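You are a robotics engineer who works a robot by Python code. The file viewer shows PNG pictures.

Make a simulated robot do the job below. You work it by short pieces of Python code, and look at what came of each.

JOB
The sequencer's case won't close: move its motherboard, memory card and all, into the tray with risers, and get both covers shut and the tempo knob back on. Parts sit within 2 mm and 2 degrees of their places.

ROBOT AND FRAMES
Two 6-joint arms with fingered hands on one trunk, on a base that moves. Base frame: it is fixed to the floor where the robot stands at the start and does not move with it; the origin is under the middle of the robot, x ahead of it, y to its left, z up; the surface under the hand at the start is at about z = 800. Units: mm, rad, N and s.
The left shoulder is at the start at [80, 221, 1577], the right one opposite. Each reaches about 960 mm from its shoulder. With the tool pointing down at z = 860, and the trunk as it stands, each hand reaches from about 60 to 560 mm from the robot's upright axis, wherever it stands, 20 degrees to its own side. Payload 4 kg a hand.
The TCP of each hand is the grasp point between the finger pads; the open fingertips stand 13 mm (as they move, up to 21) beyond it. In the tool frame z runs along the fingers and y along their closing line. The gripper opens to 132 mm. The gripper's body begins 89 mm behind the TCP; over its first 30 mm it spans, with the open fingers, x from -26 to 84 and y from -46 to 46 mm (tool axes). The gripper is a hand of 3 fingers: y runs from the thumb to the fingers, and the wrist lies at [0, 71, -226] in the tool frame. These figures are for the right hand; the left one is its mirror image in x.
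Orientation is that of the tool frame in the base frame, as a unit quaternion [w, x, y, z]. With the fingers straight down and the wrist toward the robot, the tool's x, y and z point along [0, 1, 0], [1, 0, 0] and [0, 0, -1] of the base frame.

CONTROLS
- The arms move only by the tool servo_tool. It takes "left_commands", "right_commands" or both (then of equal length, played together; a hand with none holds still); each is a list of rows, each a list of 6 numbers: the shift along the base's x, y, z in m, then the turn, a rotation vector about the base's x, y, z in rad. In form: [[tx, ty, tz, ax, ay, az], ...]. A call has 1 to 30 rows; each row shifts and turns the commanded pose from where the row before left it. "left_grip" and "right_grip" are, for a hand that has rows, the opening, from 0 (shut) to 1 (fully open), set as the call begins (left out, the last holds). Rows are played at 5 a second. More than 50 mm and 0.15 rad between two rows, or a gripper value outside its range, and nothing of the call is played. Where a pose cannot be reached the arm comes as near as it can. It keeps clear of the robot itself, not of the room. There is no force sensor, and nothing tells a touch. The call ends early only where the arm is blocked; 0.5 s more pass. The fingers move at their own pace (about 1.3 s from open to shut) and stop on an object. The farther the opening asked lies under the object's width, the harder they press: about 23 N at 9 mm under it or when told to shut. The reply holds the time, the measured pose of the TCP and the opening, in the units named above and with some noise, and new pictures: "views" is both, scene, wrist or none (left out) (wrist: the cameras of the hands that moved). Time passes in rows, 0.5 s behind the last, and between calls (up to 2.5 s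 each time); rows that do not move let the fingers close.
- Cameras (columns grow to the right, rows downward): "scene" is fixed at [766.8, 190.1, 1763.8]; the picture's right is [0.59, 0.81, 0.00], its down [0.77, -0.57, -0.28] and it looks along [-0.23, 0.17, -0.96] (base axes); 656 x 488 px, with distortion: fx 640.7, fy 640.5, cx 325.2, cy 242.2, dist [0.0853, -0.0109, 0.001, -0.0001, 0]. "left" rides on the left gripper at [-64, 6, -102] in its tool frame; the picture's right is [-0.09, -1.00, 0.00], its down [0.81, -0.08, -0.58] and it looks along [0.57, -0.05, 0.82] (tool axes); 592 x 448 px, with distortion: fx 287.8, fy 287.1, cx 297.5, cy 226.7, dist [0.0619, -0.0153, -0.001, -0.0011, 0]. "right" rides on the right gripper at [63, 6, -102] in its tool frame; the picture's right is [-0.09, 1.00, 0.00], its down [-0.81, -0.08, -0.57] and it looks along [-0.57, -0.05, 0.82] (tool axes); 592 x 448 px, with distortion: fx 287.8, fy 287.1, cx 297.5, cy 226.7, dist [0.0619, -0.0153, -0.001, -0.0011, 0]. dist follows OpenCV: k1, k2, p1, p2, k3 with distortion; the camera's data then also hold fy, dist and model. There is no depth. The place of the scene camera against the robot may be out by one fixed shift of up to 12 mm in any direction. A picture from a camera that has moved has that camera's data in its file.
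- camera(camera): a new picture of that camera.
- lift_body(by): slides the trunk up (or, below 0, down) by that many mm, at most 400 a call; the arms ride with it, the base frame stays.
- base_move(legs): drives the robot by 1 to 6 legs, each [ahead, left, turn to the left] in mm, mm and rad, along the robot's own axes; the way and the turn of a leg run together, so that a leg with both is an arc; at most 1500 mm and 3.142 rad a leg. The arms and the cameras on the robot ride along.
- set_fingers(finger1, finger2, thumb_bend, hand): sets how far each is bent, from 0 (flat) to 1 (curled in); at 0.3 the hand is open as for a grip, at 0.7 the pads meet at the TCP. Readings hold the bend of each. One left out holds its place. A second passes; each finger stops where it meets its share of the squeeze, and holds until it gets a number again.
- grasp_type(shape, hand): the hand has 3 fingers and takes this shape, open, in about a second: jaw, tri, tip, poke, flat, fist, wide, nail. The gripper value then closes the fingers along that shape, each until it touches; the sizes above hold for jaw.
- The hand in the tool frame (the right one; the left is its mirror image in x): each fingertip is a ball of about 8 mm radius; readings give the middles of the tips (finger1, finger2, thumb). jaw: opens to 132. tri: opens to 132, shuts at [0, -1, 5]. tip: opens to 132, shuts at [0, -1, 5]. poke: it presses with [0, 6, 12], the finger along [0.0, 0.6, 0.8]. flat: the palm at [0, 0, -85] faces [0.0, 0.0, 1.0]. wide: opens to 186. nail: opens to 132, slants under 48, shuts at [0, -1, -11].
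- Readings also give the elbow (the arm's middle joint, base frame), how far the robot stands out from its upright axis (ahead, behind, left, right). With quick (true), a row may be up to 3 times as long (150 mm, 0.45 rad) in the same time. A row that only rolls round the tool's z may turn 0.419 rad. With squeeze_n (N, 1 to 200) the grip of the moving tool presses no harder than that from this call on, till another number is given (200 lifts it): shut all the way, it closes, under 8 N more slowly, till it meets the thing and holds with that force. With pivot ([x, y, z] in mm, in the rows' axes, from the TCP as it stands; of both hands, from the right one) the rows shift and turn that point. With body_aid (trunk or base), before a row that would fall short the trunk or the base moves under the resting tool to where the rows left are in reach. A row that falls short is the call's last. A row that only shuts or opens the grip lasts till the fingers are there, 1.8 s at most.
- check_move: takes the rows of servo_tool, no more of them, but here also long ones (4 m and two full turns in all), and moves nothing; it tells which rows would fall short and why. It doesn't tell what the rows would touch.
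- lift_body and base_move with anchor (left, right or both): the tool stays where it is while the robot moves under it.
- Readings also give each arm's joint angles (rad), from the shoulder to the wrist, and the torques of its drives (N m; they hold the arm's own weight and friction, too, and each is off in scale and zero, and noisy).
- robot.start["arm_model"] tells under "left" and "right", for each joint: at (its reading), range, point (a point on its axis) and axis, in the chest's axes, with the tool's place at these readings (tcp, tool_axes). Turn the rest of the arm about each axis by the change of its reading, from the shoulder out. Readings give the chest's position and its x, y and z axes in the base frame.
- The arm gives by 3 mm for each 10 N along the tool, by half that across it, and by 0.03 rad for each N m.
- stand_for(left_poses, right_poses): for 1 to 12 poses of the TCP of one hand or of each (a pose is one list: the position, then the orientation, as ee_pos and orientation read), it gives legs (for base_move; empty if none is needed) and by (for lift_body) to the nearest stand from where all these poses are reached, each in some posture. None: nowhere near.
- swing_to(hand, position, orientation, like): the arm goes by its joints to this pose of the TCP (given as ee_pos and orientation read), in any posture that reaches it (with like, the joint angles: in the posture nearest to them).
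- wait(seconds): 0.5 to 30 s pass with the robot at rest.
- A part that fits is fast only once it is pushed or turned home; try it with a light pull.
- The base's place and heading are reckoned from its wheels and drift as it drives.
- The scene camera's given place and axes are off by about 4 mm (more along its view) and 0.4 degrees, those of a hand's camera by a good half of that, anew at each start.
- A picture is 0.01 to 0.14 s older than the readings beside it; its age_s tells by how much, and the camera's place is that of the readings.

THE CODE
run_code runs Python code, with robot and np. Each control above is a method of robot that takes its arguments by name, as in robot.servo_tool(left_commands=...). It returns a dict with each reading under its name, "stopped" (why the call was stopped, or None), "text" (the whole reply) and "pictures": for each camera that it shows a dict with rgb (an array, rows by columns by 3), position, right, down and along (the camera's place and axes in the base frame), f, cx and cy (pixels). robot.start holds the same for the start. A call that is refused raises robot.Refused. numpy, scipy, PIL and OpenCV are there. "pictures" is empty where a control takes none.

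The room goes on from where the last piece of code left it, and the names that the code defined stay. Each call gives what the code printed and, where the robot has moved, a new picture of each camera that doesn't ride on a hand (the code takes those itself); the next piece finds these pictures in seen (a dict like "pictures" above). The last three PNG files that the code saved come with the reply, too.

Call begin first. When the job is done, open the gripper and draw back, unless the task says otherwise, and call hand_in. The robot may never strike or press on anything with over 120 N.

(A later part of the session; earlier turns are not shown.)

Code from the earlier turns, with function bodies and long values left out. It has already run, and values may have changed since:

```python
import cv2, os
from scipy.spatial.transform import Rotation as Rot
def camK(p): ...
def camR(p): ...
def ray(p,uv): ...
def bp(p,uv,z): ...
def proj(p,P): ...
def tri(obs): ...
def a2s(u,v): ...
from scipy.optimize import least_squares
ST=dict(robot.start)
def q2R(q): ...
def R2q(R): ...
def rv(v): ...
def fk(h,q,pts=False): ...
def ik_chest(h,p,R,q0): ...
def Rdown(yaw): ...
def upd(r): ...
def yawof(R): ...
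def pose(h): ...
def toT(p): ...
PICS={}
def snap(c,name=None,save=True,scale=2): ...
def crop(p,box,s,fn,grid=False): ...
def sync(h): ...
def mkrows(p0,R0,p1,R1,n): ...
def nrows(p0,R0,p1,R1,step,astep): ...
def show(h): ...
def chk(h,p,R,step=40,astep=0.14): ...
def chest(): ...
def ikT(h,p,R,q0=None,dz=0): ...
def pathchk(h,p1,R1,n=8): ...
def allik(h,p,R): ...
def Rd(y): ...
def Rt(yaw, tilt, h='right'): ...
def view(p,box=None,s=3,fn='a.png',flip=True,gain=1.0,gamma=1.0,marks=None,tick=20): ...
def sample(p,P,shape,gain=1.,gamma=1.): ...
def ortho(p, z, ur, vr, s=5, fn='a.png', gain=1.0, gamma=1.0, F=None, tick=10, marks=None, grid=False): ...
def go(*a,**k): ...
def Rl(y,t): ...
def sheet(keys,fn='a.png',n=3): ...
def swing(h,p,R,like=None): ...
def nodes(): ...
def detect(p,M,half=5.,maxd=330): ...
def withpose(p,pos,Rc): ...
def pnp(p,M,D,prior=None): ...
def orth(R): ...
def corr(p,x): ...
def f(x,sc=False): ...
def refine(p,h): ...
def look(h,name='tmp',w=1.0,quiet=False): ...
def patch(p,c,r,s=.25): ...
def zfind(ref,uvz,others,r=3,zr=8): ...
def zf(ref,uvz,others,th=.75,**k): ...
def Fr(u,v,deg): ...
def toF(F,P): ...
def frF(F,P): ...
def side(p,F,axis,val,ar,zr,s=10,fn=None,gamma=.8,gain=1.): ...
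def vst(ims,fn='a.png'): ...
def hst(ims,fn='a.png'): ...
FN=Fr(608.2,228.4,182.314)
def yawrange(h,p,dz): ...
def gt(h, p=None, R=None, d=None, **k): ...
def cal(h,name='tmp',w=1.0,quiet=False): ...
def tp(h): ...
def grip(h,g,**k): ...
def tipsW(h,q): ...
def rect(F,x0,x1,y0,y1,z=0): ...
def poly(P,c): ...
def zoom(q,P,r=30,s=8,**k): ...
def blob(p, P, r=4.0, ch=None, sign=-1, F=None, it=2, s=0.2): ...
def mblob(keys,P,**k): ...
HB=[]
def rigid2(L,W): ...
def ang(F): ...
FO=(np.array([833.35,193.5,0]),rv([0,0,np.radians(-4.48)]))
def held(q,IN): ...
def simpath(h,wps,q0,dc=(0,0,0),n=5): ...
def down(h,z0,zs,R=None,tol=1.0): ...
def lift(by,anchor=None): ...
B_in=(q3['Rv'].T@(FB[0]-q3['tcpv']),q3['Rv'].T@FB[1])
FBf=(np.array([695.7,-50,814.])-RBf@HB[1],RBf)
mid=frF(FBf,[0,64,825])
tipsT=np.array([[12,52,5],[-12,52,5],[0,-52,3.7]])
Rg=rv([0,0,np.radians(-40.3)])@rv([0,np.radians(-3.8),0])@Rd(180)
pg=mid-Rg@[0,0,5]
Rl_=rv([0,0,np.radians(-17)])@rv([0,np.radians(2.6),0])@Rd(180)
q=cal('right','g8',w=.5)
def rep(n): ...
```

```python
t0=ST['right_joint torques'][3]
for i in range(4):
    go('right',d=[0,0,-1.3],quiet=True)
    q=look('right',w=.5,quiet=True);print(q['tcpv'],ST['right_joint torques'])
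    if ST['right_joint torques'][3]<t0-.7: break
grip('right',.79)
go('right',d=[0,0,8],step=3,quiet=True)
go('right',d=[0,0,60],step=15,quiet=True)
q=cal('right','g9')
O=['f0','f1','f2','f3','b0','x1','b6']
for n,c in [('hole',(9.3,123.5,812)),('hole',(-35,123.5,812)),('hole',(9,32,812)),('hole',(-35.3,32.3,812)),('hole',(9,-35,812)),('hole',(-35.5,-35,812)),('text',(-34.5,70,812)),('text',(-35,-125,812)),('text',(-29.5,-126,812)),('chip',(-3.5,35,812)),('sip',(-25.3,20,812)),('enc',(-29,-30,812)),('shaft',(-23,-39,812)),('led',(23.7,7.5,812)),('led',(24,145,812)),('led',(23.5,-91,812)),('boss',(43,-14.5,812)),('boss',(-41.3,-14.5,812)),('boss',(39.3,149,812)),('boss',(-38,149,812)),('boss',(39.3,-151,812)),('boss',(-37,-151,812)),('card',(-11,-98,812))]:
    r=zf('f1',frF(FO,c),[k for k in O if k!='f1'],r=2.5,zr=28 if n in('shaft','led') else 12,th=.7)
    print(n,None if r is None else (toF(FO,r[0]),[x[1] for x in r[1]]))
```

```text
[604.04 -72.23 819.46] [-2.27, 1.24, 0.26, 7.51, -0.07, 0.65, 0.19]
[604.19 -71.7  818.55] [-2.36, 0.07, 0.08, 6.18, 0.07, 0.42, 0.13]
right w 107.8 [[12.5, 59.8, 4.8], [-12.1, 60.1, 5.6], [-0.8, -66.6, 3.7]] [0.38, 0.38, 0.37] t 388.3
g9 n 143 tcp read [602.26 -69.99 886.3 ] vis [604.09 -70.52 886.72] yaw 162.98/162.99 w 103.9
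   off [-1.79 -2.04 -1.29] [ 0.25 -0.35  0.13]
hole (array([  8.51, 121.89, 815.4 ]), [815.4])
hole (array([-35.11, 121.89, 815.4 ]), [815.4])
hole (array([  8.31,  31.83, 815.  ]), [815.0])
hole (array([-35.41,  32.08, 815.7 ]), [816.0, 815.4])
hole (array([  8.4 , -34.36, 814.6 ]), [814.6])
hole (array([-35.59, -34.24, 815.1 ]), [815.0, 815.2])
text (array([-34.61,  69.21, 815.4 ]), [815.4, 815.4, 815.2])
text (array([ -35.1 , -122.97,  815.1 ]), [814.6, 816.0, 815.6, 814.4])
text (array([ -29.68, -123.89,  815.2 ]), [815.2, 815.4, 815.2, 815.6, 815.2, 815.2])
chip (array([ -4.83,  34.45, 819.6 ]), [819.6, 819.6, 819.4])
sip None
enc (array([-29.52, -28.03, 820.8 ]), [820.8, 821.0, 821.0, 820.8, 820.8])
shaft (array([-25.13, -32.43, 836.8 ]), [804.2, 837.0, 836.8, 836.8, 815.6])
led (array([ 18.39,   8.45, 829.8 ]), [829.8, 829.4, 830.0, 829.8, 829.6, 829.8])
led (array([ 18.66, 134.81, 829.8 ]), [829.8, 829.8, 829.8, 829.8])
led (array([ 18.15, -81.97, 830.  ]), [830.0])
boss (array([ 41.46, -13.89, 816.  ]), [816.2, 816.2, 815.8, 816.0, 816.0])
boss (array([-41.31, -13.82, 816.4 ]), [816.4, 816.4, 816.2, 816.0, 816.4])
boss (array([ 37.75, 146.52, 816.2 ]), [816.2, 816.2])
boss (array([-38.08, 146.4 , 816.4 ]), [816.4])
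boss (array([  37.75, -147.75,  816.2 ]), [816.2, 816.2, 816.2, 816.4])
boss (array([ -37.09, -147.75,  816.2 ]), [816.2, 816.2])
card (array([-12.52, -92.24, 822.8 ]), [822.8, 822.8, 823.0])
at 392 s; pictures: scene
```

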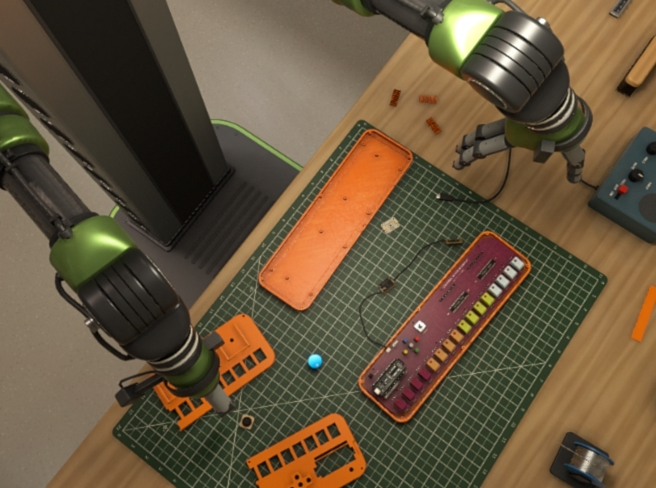

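```python
Z=815.3
a=[ortho(PICS[k],Z,(xx-14,xx+14),(yy-16,yy+16),s=14,fn=None,F=FO,gamma=.6,tick=2,grid=False) for k,xx,yy in[('f1',34,142),('f1',-34,142),('f2',36,-14),('f1',-36,-14)]]
b=[ortho(PICS[k],Z,(xx-14,xx+14),(yy-16,yy+16),s=14,fn=None,F=FO,gamma=.6,tick=2,grid=False) for k,xx,yy in[('x1',34,-142),('x1',-34,-142),('f3',34,60),('f1',-36,-88)]]
vst([hst(a,None),hst(b,None)])
vst([side(PICS['b6'],FO,'y',141,(-10,55),(808,836),s=20),side(PICS['x0'],FO,'y',-142,(-45,45),(808,840),s=18)],'b.png')
```

```text
at 392 s; pictures: a.png, b.png
```

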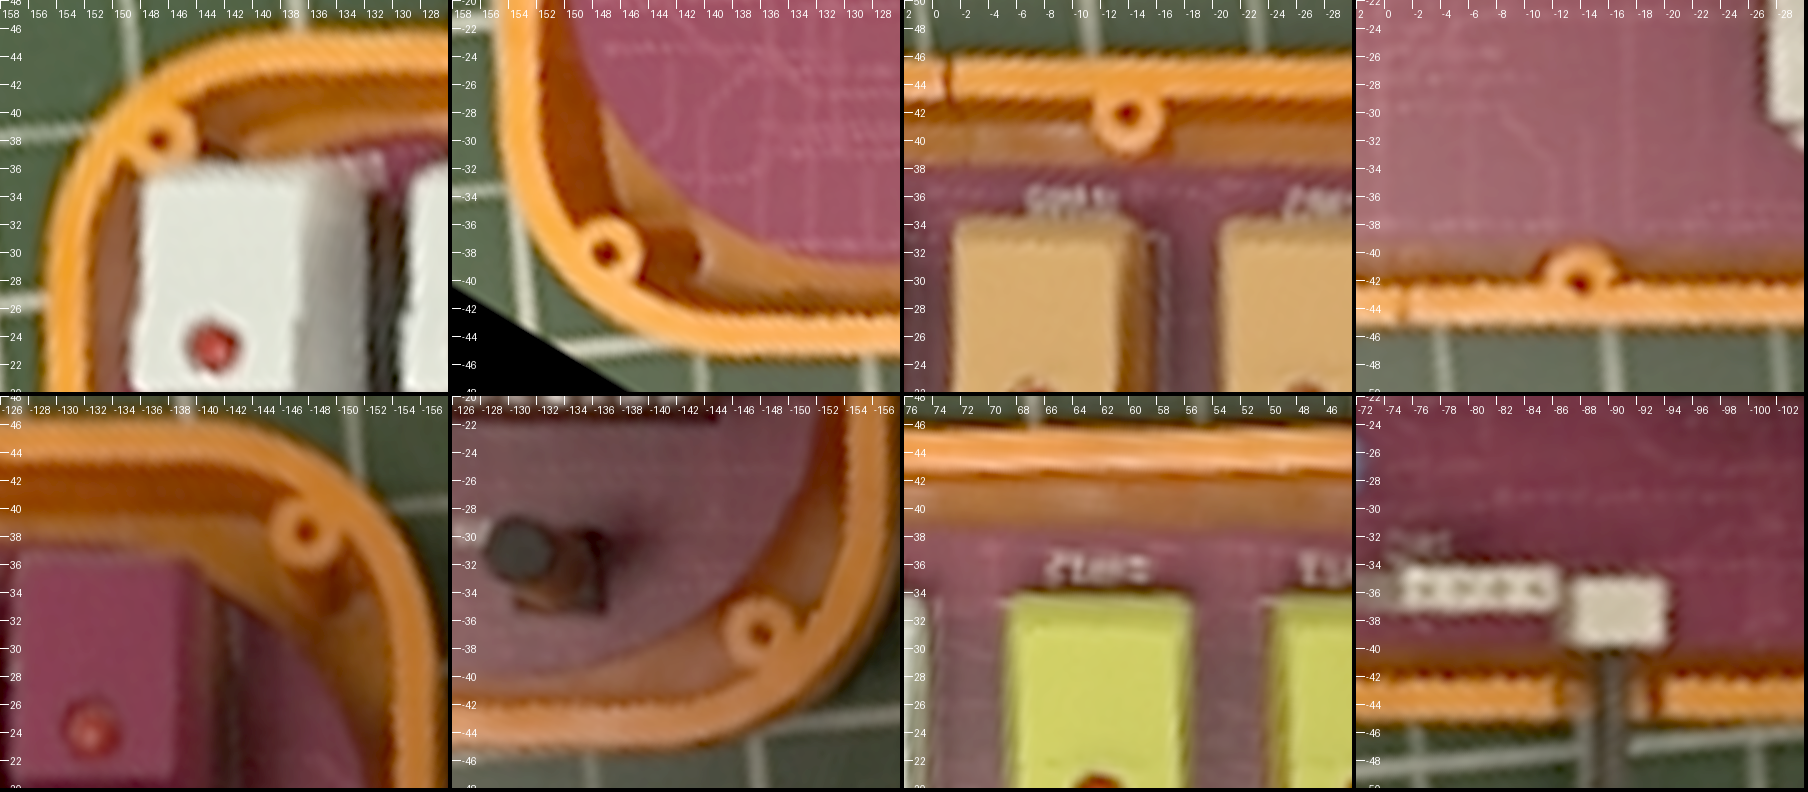

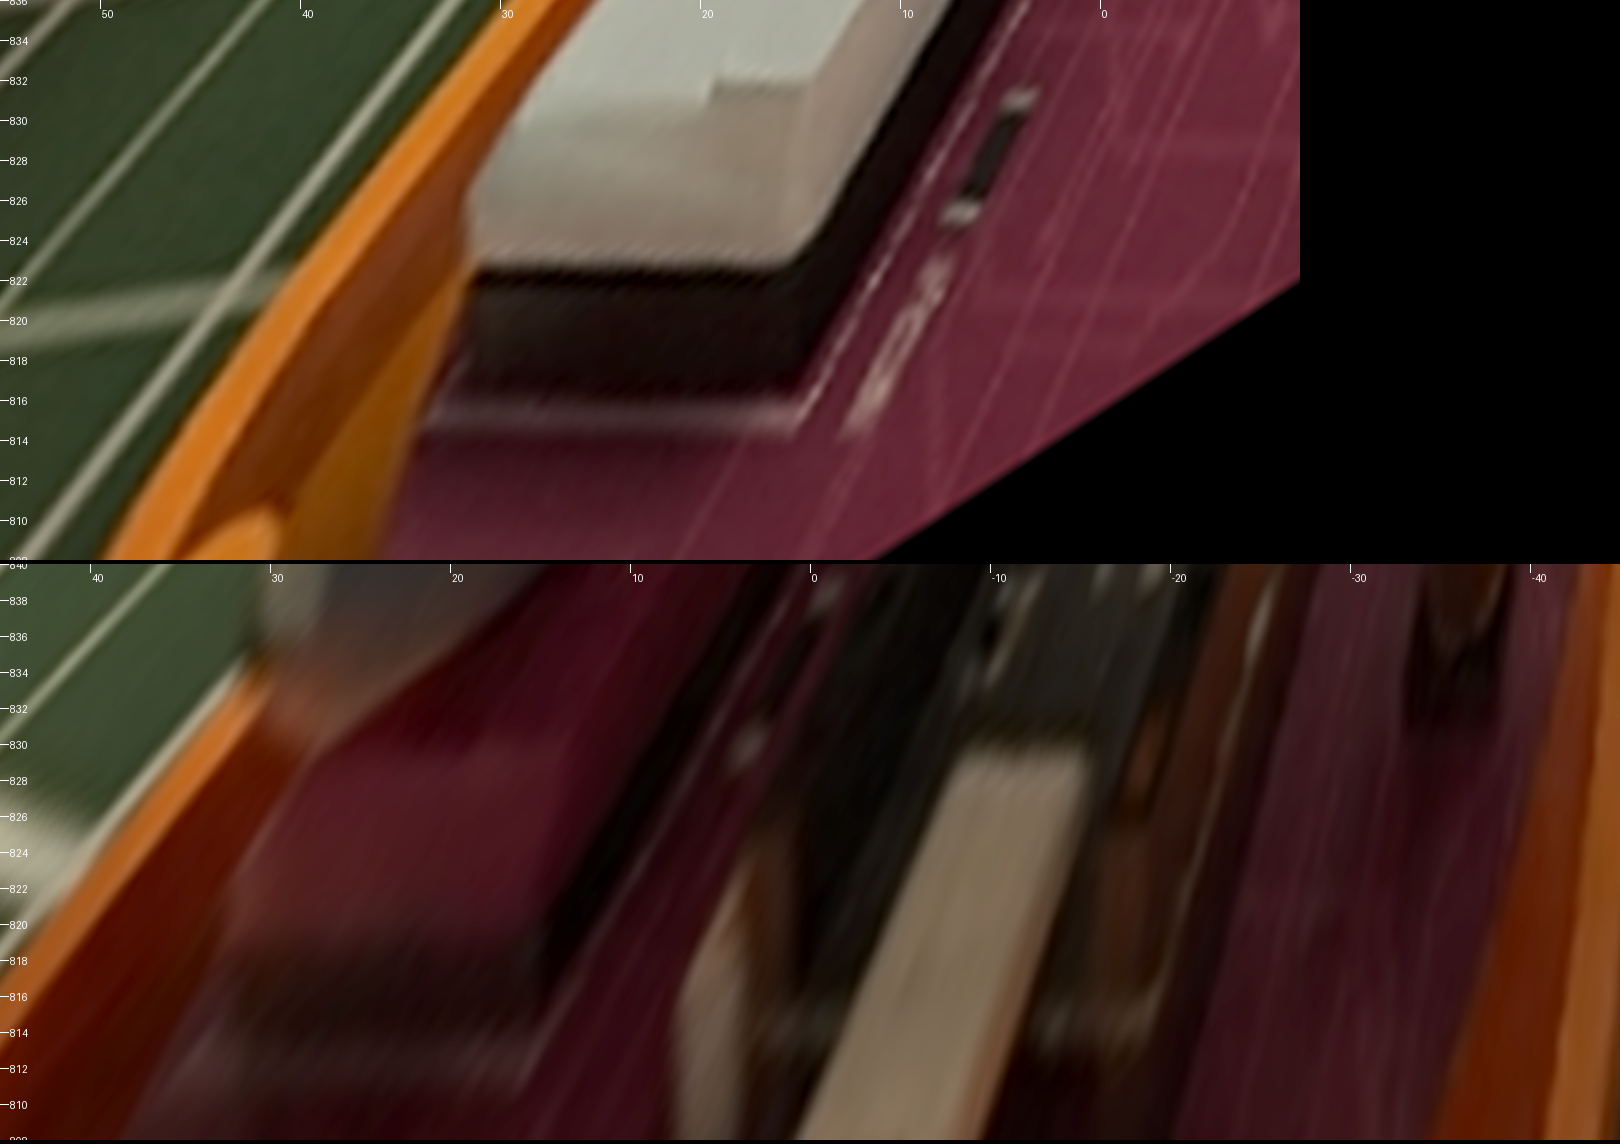

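```python
def fpatch(p,F,c,r,s=.25):
    t=np.arange(-r,r+.01,s);A,B=np.meshgrid(t,t,indexing='ij');P=frF(F,np.c_[c[0]+A.ravel(),c[1]+B.ravel(),np.full(A.size,c[2])])
    if (frF(F,c)-p['position'])@p['along']<10: return None
    uv=proj(p,P).astype(np.float32).reshape(A.shape+(2,));H,W=p['rgb'].shape[:2]
    if uv.min()<0 or uv[...,0].max()>W-1 or uv[...,1].max()>H-1: return None
    return cv2.remap(p['rgb'].astype(np.float32),uv[...,0],uv[...,1],cv2.INTER_CUBIC)
def match(refs,c,r,p,F,sr,s=.25,th=.75):
    b=fpatch(p,F,c,r+sr,s)
    if b is None: return None
    best=None
    for rp,rF in refs:
        a=fpatch(rp,rF,c,r,s)
        if a is None or a.std((0,1)).max()<4: continue
        m=cv2.matchTemplate(b,a,cv2.TM_CCOEFF_NORMED);i,j=np.unravel_index(m.argmax(),m.shape)
        if m[i,j]<th or i in(0,m.shape[0]-1) or j in(0,m.shape[1]-1): continue
        di=.5*(m[i-1,j]-m[i+1,j])/(m[i-1,j]-2*m[i,j]+m[i+1,j]);dj=.5*(m[i,j-1]-m[i,j+1])/(m[i,j-1]-2*m[i,j]+m[i,j+1])
        if best is None or m[i,j]>best[0]: best=(m[i,j],np.array([(i+di)*s-sr,(j+dj)*s-sr,0]))
    return best
def Fstep(F,x,c0):
    R=F[1]@rv(x[3:]/100);return (frF(F,c0)+F[1]@x[:3]-R@c0,R)
def track(refs,pts,pics,F,srs=(4,1.5),planar=False,th=.75,verbose=True,prior=.02):
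    c0=np.array([p[:3] for p in pts]).mean(0)
    for sr in srs:
        obs=[]
        for p in pics:
            L=[];U=[]
            for c in pts:
                m=match(refs,np.array(c[:3],float),c[3],p,F,sr,th=th)
                if m is not None: L.append(c[:3]);U.append(proj(p,frF(F,np.array(c[:3])+m[1]))[0])
            if L: obs.append((p,np.array(L,float),np.array(U)))
        if not obs: print('no matches');return F
        mask=np.array([1,1,0,0,0,1.]) if planar else np.ones(6)
        f=lambda x: np.concatenate([(proj(p,frF(Fstep(F,x*mask,c0),L))-U).ravel() for p,L,U in obs]+[x*prior])
        s=least_squares(f,np.zeros(6),loss='cauchy',f_scale=.4);F=Fstep(F,s.x*mask,c0)
    r=np.abs(s.fun[:-6]).reshape(-1,2).max(1)
    if verbose: print('track n',[len(o[1]) for o in obs],'inl',int((r<.7).sum()),'med %.2f'%np.median(r))
    return F
def rel(F,G,c=(0,0,815.3)):
    # pose of F in frame G: shift of point c, rotation (deg about x,y,z)
    return toF(G,frF(F,c))-np.array(c),np.degrees(Rot.from_matrix(G[1].T@F[1]).as_rotvec())
KY=[8.43+18.06*k for k in range(-8,8)]
PB_=[(18.35+y*.0022,y,829.8,2.6) for y in KY]
PB_+=[(x,y,815.3,2.5) for x in(8.4,-35.3) for y in(121.9,32,-34.3,-123.8)]
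PB_+=[(-34.7,y,815.3,3) for y in(42,52,62,72,82,92)]+[(-29.7,y,815.3,3) for y in(56,66,76,-124)]+[(-14.5,-33,815.3,3)]
PB_+=[(-4.8,y,819.6,3) for y in(19,27,35,43,51,85,93,101,109,118)]
PB_+=[(11.5,y+1,815.5,2.5) for y in KY]+[(-4.6,y,815.8,2.5) for y in(10,58,76,124)]
REFB=[(PICS[k],FO) for k in('f0','f1','f2','f3','b0')]
for k in('f0','f1','f2','f3','x1','b6'):
    F=track([r for r in REFB if r[0] is not PICS[k]],PB_,[PICS[k]],FO);print(k,rel(F,FO))
# risers in FN
RIS=np.array([[595.02,351.28,812.4],[598.36,261.57,812.4],[600.9,195.77,812.4],[604.45,105.6,812.4],[638.58,352.7,812.4],[642.46,263.32,812.4],[644.86,197.29,812.4],[648.41,107.53,812.4]])
print(toF(FN,RIS))
H=[]
for x in(8.4,-35.3):
    for y in(-123.8,-34.3,32,121.9):
        o=[blob(PICS[k],(x,y,815.3),r=2.4,F=FO,ch=(0,0,1)) for k in('f0','f1','f2','f3','b0','x1')];o=np.array([b for b in o if b is not None]);H.append(np.median(o,0) if len(o) else None);print(H[-1],len(o))
g0=frF(FO,[23.3,-.6,830.6]);g1=frF(FN,[23.3,-.6,829.3]);print(g0,g1)
for dz in(40,55,65):
    print(dz,simpath('right',[(g0,175.5),(g0+[0,0,25],175.5),([760,200,855],120)],ST['right_joint angles'],(0,0,dz)))
for dz in(55,70,85):
    print(dz,simpath('right',[([760,200,855],120),([720,230,855],60),([700,250,855],2.3),(g1+[0,0,25],2.3),(g1,2.3)],ST['right_joint angles'],(0,0,dz)))
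```

```text
track n [57] inl 55 med 0.12
f0 (array([-0.03, -0.03, -0.04]), array([-0.06,  0.3 , -0.02]))
track n [59] inl 56 med 0.14
f1 (array([0.01, 0.01, 0.03]), array([ 0.01, -0.03,  0.  ]))
track n [19] inl 19 med 0.07
f2 (array([ 0.05, -0.05,  0.17]), array([ 0.05,  0.09, -0.  ]))
track n [48] inl 46 med 0.15
f3 (array([-0.  , -0.08, -0.16]), array([-0.01,  0.07, -0.02]))
track n [31] inl 27 med 0.13
x1 (array([ 0.14,  0.19, -0.16]), array([0.1 , 0.03, 0.02]))
track n [45] inl 45 med 0.13
b6 (array([-0.1 , -0.15, -0.1 ]), array([-0.04,  0.05, -0.07]))
[[   8.21 -123.31  812.4 ]
 [   8.49  -33.54  812.4 ]
 [   8.61   32.31  812.4 ]
 [   8.71  122.55  812.4 ]
 [ -35.37 -122.97  812.4 ]
 [ -35.64  -33.51  812.4 ]
 [ -35.37   32.56  812.4 ]
 [ -35.3   122.39  812.4 ]]
[   6.72 -124.24  815.3 ] 3
[  8.27 -34.37 815.3 ] 4
[  8.88  31.59 815.3 ] 2
[  9.02 121.54 815.3 ] 2
[ -36.26 -124.28  815.3 ] 6
[-35.79 -34.19 815.3 ] 6
[-35.57  31.7  815.3 ] 3
[-35.21 121.76 815.3 ] 2
[856.53 191.08 830.6 ] [584.89 228.06 829.3 ]
40 (0.5, 0.0)
55 (0.54, 0.0)
65 (0.57, 0.0)
55 (0.07, 0.0)
70 (0.11, 0.0)
85 (0.16, 0.0)
at 392 s; pictures: none, as the robot has not moved
```

```python
ON=['c0','c1','c3','r7','r8','d0','d1','d2','d3']
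def mb(keys,P,F,**k):
    o=[blob(PICS[kk],P,F=F,**k) for kk in keys];o=np.array([b for b in o if b is not None and np.linalg.norm(b-P)<1.6])
    return (np.median(o,0),o.std(0)[:2],len(o)) if len(o) else (None,None,0)
BOS=[(-41.6,-13,816.2),(41.3,-13.2,816.2),(-37.7,-146.5,816.2),(37.8,-146.7,816.2),(-37.7,147.2,816.2),(37.9,146.8,816.2)]
BN=[];BO=[]
for b in BOS:
    n=mb(ON,np.array(b),FN,r=1.9,ch=(.5,.5,0));o=mb(['f0','f1','f2','f3','b0','x1'],np.array(b)+[0,-.6,0],FO,r=1.9,ch=(.5,.5,0));BN.append(n[0]);BO.append(o[0]);print(n,o)
RN=[]
for r_ in toF(FN,RIS):
    n=mb(ON,r_,FN,r=1.7,ch=(.5,.5,0));RN.append(n[0]);print(n)
a=[ortho(PICS[k],816.2,(xx-8,xx+8),(yy-9,yy+9),s=20,fn=None,F=F,gamma=.8,tick=2,grid=False) for k,F,xx,yy in[('d1',FN,40,-13),('c0',FN,40,-13),('c1',FN,-40,-13),('c0',FN,-40,-13)]]
b=[ortho(PICS[k],z,(xx-8,xx+8),(yy-9,yy+9),s=20,fn=None,F=F,gamma=.6,tick=2,grid=False) for k,F,xx,yy,z in[('f2',FO,40,-13,816.2),('b0',FO,40,-13,815.3),('f2',FO,-40,-13,815.3),('b0',FO,-40,-13,815.3)]]
vst([hst(a,None),hst(b,None)])
```

```text
(array([-42.3 , -12.65, 816.2 ]), array([0.1, 0.1]), 9) (array([-42.27, -13.88, 816.2 ]), array([0.23, 0.49]), 6)
(array([ 41.46, -13.21, 816.2 ]), array([0.12, 0.09]), 7) (array([ 41.47, -14.14, 816.2 ]), array([0.1, 0.3]), 6)
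(array([ -37.57, -146.89,  816.2 ]), array([0.06, 0.17]), 6) (array([ -37.24, -147.39,  816.2 ]), array([0.52, 0.68]), 5)
(array([  37.49, -147.21,  816.2 ]), array([0.13, 0.15]), 5) (array([  37.77, -148.01,  816.2 ]), array([0.05, 0.11]), 5)
(array([-37.63, 147.66, 816.2 ]), array([0.02, 0.02]), 4) (array([-38.19, 146.39, 816.2 ]), array([0.03, 0.06]), 2)
(array([ 38.21, 147.03, 816.2 ]), array([0.11, 0.07]), 5) (array([ 37.65, 146.03, 816.2 ]), array([0.04, 0.03]), 2)
(array([   8.42, -123.37,  812.4 ]), array([0.07, 0.08]), 6)
(array([  8.57, -33.4 , 812.4 ]), array([0.06, 0.1 ]), 8)
(array([  8.72,  32.56, 812.4 ]), array([0.1 , 0.19]), 9)
(array([  8.87, 122.55, 812.4 ]), array([0.08, 0.21]), 5)
(array([ -35.61, -123.38,  812.4 ]), array([0.09, 0.09]), 6)
(array([-35.42, -33.35, 812.4 ]), array([0.05, 0.08]), 9)
(array([-35.33,  32.62, 812.4 ]), array([0.12, 0.09]), 9)
(array([-35.08, 122.64, 812.4 ]), array([0.09, 0.19]), 6)
at 392 s; pictures: a.png
```

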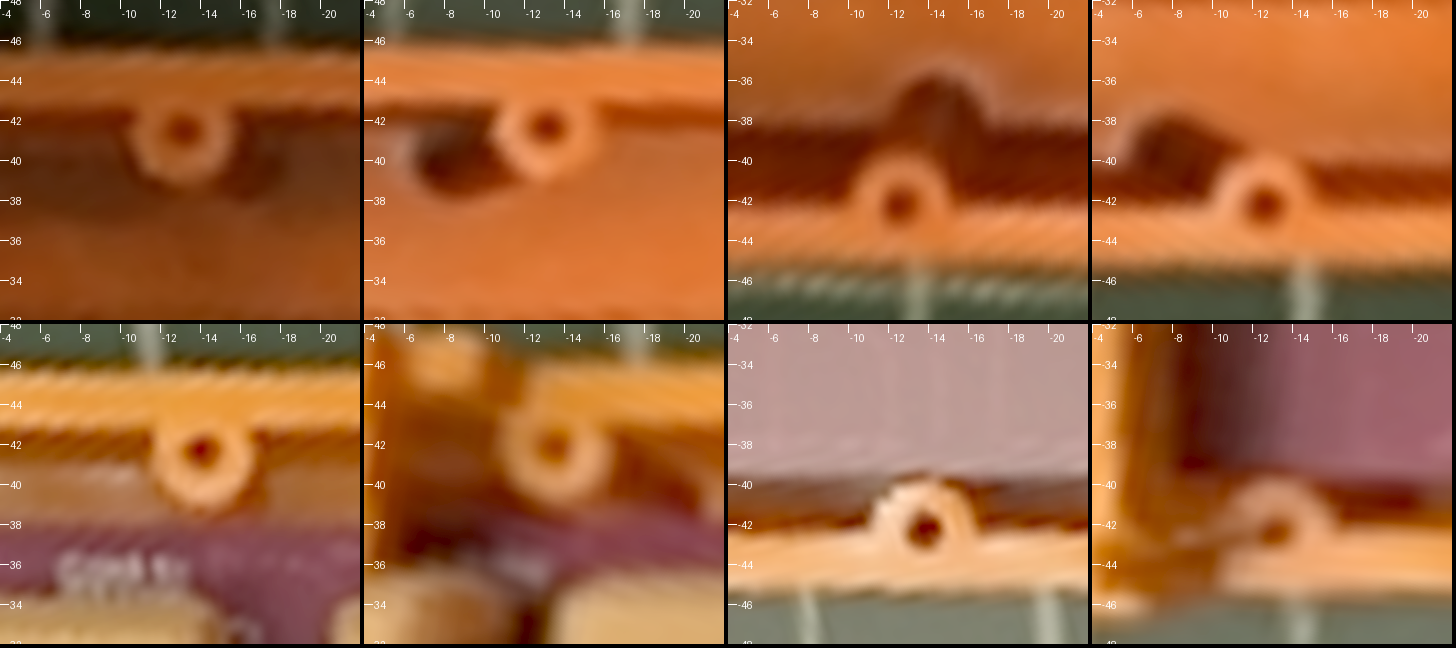

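```python
FT=(frF(FN,[.35,.85,-1.3]),FN[1]@rv([0,0,np.radians(.12)]))  # target pose of the board frame
lift(55)
RG=FO[1]@rv([0,np.radians(3),0])@Rd(180)
tipsT=np.array([[12,14.3,5],[-12,14.3,5],[0,-14.3,3.8]])
pg=frF(FO,[23.3,-.6,0])-RG@[0,0,4.5];pg[2]=825.9-(RG@tipsT[0])[2]
print(pg,toF(FO,pg+tipsT@RG.T))
gt('right',[760,100,920],Rd(170),grip=.27,quiet=True)
gt('right',pg+[0,0,35],RG,step=20,quiet=True);q=cal('right','m0')
F=track(REFB,PB_,[q],FO);print(rel(F,FO))
gt('right',pg+[0,0,16],RG,step=6,quiet=True);q=cal('right','m1');print(toF(FO,tipsW('right',q)))
view(q,s=2)
```

```text
left [ 782.75  388.72 1015.3 ] [ 781.48  388.31 1015.86]
right [603.25 -70.51 940.1 ] [602.3  -72.56 940.44]
[ 278.65  202.37 1551.6 ] [-804.0, 36.0]
[856.77 191.06 830.14] [[  8.99 -12.6  825.9 ]
 [  8.99  11.4  825.9 ]
 [ 37.62  -0.6  825.6 ]]
right pos [762.49  99.31 919.  ] yaw 170.1 z [ 0.01  0.   -1.  ] w 34.0 q [-0.339, -0.087, 0.0, 1.682, -0.403, -1.0, -2.485]
  err [4.28 1.35 0.29]
right pos [856.6  192.83 864.  ] yaw 175.5 z [-0.04  0.01 -1.  ] w 35.0 q [-0.431, 0.321, 0.0, 1.021, -0.45, -0.805, -2.377]
  err [1.62 3.81 0.14]
m0 n 109 tcp read [856.1  192.57 864.4 ] vis [856.53 192.22 863.64] yaw 175.50/175.45 w 35.0
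   off [-1.55 -3.2   0.22] [0.14 0.52 0.2 ]
track n [34] inl 34 med 0.15
(array([-0.1 , -0.  ,  0.02]), array([ 0.  ,  0.07, -0.03]))
m1 n 95 tcp read [855.59 189.27 848.3 ] vis [856.08 188.5  846.67] yaw 175.50/175.46 w 35.0
   off [-0.86 -0.64 -0.31] [-0.03  0.59  0.27]
[[ -3.36 -15.76 841.68]
 [ -1.73   8.63 843.57]
 [ 49.11  -3.33 841.33]]
at 401 s; pictures: scene, a.png
```

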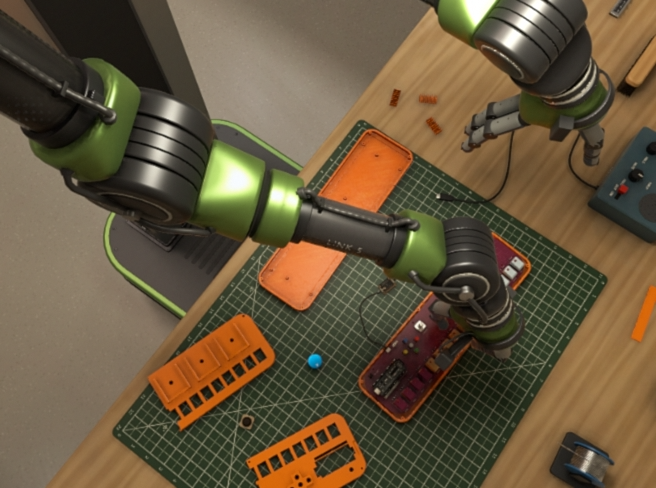

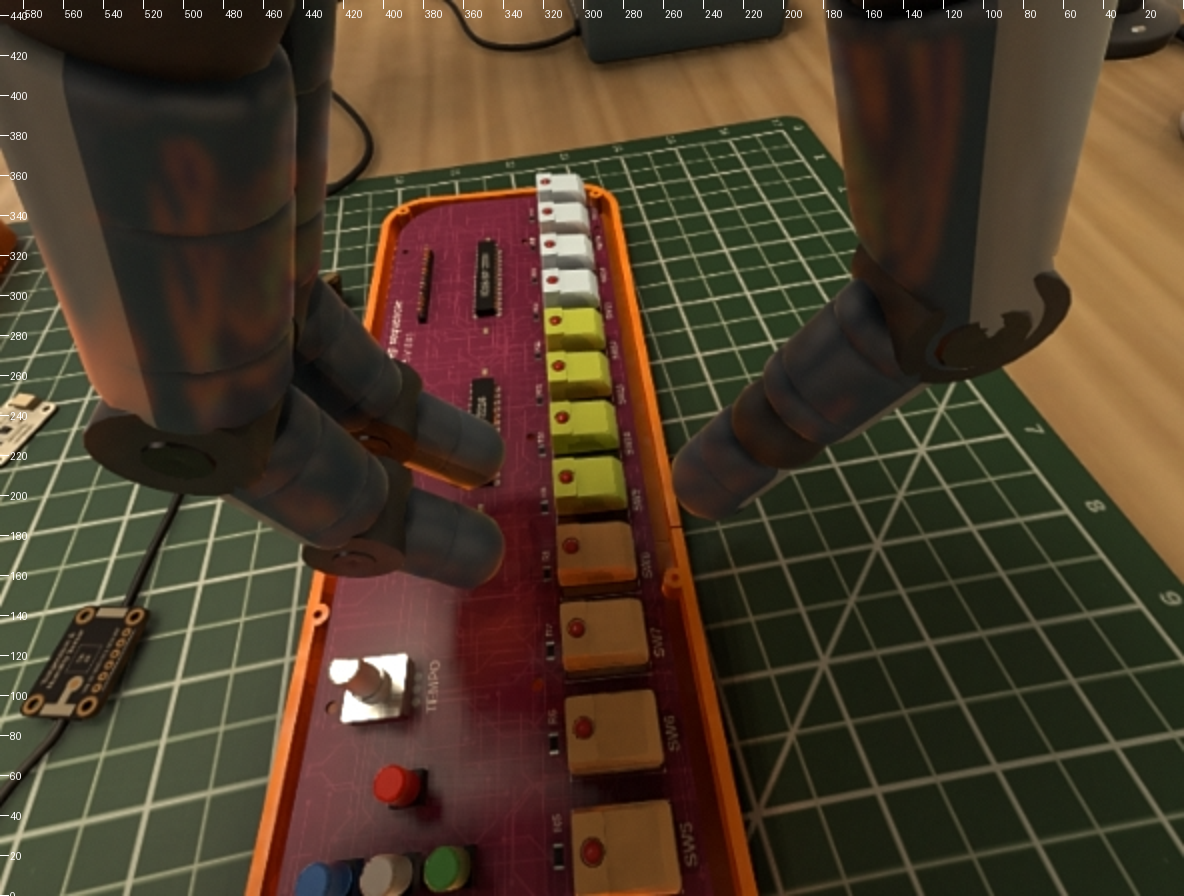

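```python
grip('right',.2)
gt('right',pg+[0,0,13],RG,step=3,quiet=True);q=cal('right','m2');print(toF(FO,tipsW('right',q)))
gt('right',pg+[0,0,5],RG,step=2,quiet=True);q=cal('right','m2');print(toF(FO,tipsW('right',q)),ST['right_joint torques'])
gt('right',pg,RG,step=1.5,quiet=True);q=look('right','m3');print(toF(FO,tipsW('right',q)),ST['right_joint torques'])
view(q,(180,100,420,300),s=5)
```

```text
right w 24.9 [[12.6, 20.7, 6.0], [-11.9, 20.9, 5.2], [0.6, -22.7, 3.5]] [0.62, 0.62, 0.63] t 402.0
m2 n 90 tcp read [855.71 193.   843.6 ] vis [856.86 191.23 842.82] yaw 175.90/175.92 w 25.8
   off [-0.95 -0.81  0.01] [ 0.11  0.23 -0.14]
[[  2.69 -13.19 838.08]
 [  2.36  11.31 838.82]
 [ 46.07  -0.88 838.  ]]
m2 n 81 tcp read [857.   191.44 835.5 ] vis [856.82 191.46 834.74] yaw 175.50/175.44 w 25.8
   off [-1.   -1.21  0.41] [-0.03  0.2  -0.05]
[[  2.55 -12.75 829.82]
 [  2.43  11.74 830.68]
 [ 46.04  -0.82 830.04]] [-2.2, 16.91, 0.07, 6.69, -0.28, 0.47, 0.2]
m3 n 76 tcp read [856.07 192.47 831.5 ] vis [856.43 190.94 831.07] yaw 175.50/175.44 w 26.1
[[  2.2  -13.31 826.14]
 [  2.08  11.19 827.01]
 [ 45.69  -1.38 826.37]] [-2.22, 16.97, 0.29, 6.72, -0.22, 0.49, 0.18]
at 408 s; pictures: scene, a.png
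```

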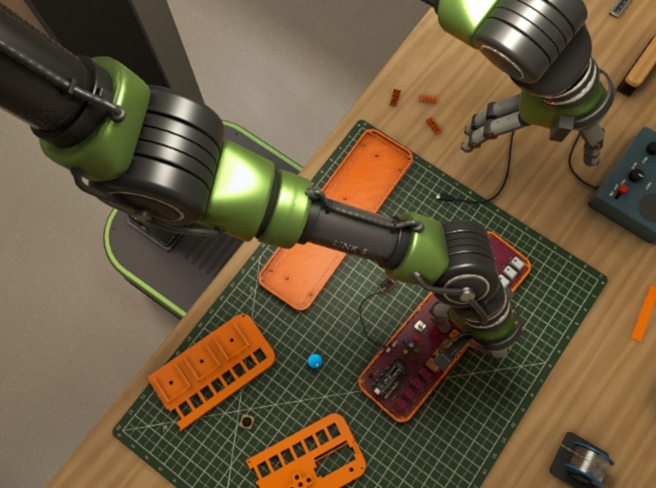

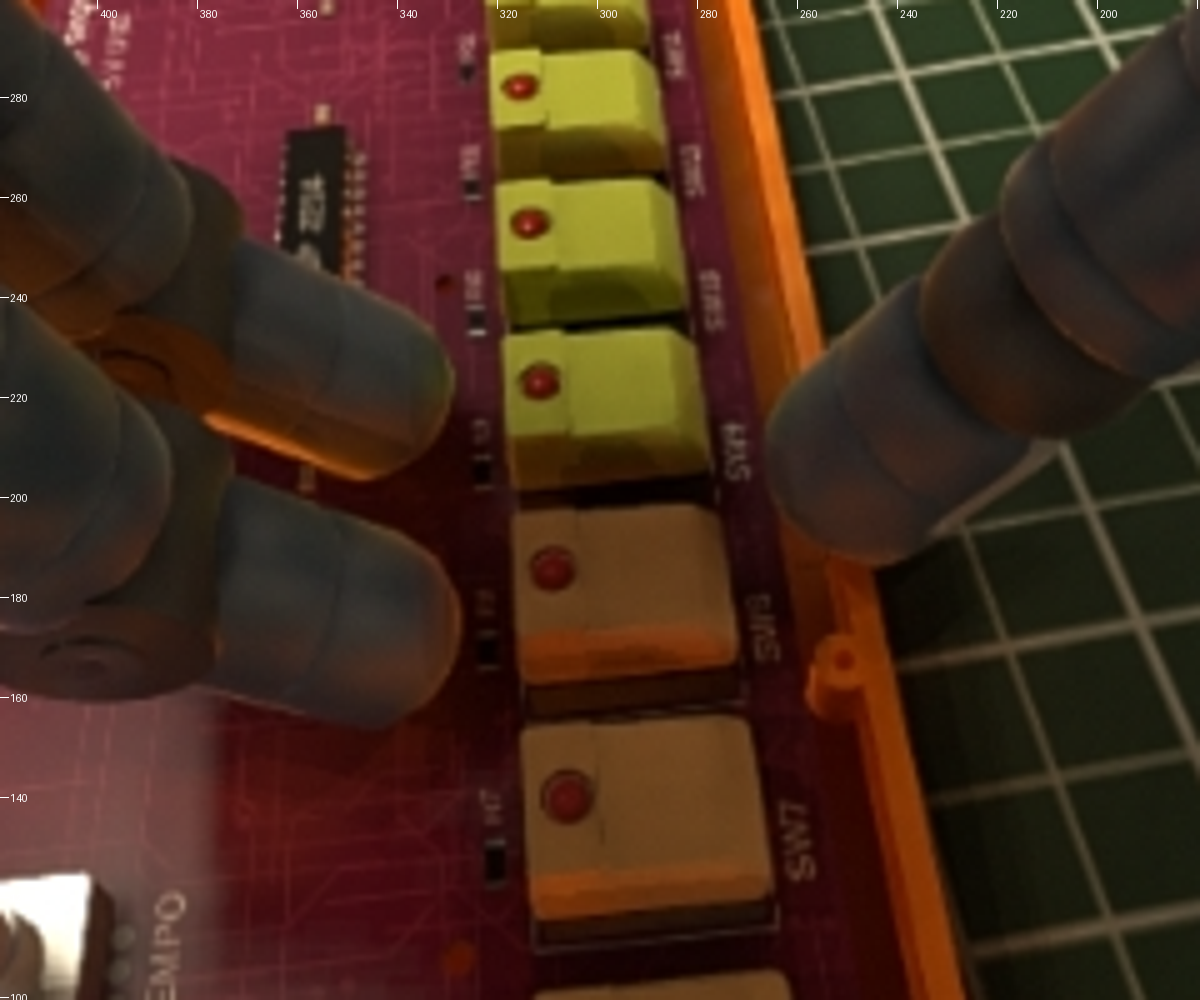

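```python
grip('right',.165)
RG=FO[1]@rv([0,np.radians(5),0])@Rd(180)
pg=frF(FO,[23.3,-.3,0])-RG@[0,0,4.5];pg[2]=825.3-(RG@tipsT[0])[2]
gt('right',pg,RG,step=.5,astep=.01,quiet=True);q=look('right','m3');print(toF(FO,tipsW('right',q)),ST['right_joint torques'])
grip('right',0,squeeze_n=20)
q=look('right','m4');print(toF(FO,tipsW('right',q)),ST['right_joint torques'])
FM=track(REFB,PB_,[q],FO);print(rel(FM,FO))
view(q,(180,100,420,300),s=5)
```

```text
right w 22.0 [[12.6, 19.0, 4.4], [-12.5, 18.7, 4.4], [0.1, -20.2, 3.7]] [0.63, 0.63, 0.64] t 409.0
m3 n 80 tcp read [856.14 191.71 831.4 ] vis [857.17 191.53 831.29] yaw 175.33/175.38 w 20.9
[[  5.15 -12.05 827.91]
 [  4.95  12.45 828.34]
 [ 42.66  -0.25 826.23]] [-2.9, 14.87, 0.06, 5.4, 0.19, 0.35, 0.26]
right w 17.4 [[12.1, 12.3, 3.3], [-11.7, 10.6, 2.0], [0.5, -16.7, 4.1]] [0.69, 0.69, 0.65] t 412.6
m4 n 78 tcp read [856.7  194.47 834.1 ] vis [857.53 191.61 833.09] yaw 175.33/175.33 w 16.7
[[ 10.24 -12.55 830.04]
 [ 10.27  12.35 830.57]
 [ 36.11   0.16 830.68]] [-3.06, 13.4, 0.03, 4.29, 0.37, 0.58, 0.29]
track n [6] inl 3 med 0.48
(array([2.21, 0.15, 3.71]), array([-1.41,  4.59, -0.05]))
at 414 s; pictures: scene, a.png
```

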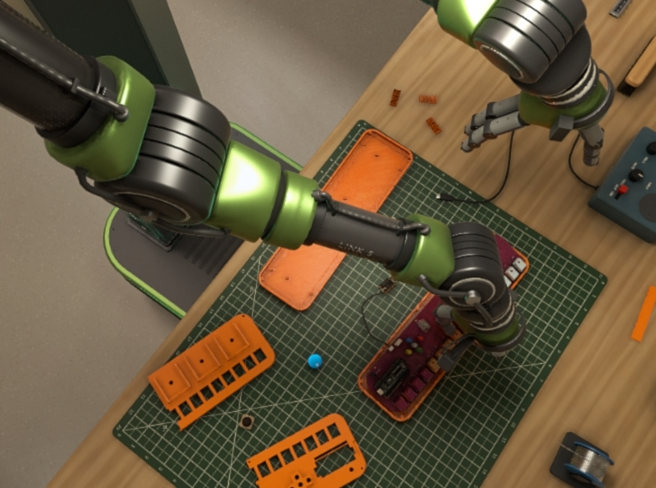

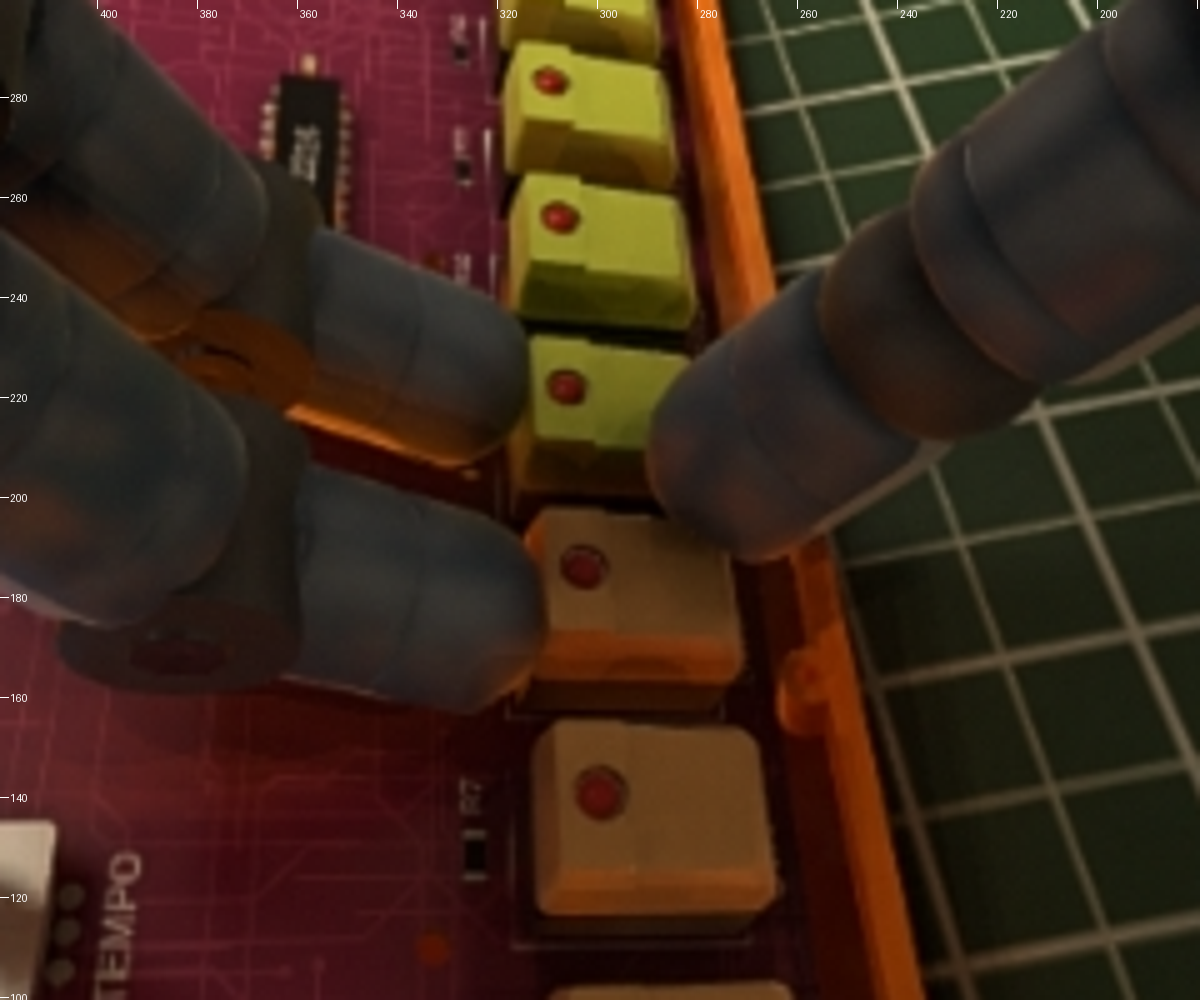

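```python
view(PICS['m4'],s=2,fn='b.png')
grip('right',0,squeeze_n=6)
grip('right',0,squeeze_n=2)
q=look('right','m5',w=.5)
grip('right',.2)
go('right',d=[0,0,4],step=1,quiet=True)
q=look('right','m6');print(toF(FO,tipsW('right',q)),ST['right_joint torques'])
FM=track(REFB,PB_,[q],FO);print(rel(FM,FO))
hst([view(PICS[k],(160,0,460,400),s=3,fn=None) for k in('m5','m6')])
```

```text
right w 16.1 [[12.6, 13.7, 4.1], [-12.3, 13.8, 3.6], [-0.2, -12.0, 1.5]] [0.67, 0.67, 0.66] t 414.1
right w 17.6 [[12.6, 13.7, 4.1], [-12.3, 13.8, 3.6], [-0.1, -13.1, 2.2]] [0.67, 0.67, 0.66] t 414.9
m5 n 77 tcp read [855.55 191.48 829.9 ] vis [855.91 191.67 830.31] yaw 175.50/175.42 w 16.6
right w 24.3 [[12.4, 20.4, 4.8], [-11.7, 20.1, 4.8], [-0.2, -18.2, 3.1]] [0.63, 0.63, 0.63] t 416.9
m6 n 80 tcp read [856.29 192.19 833.1 ] vis [856.58 190.79 832.91] yaw 175.50/175.42 w 27.2
[[  3.09 -12.85 829.22]
 [  2.56  11.15 829.59]
 [ 44.29  -1.72 827.31]] [-2.21, 17.16, 0.07, 6.74, -0.24, 0.49, 0.17]
track n [1] inl 1 med 0.00
(array([ 1.64, -9.61, 15.31]), array([-4.14,  0.36,  0.05]))
at 419 s; pictures: scene, b.png, a.png
```

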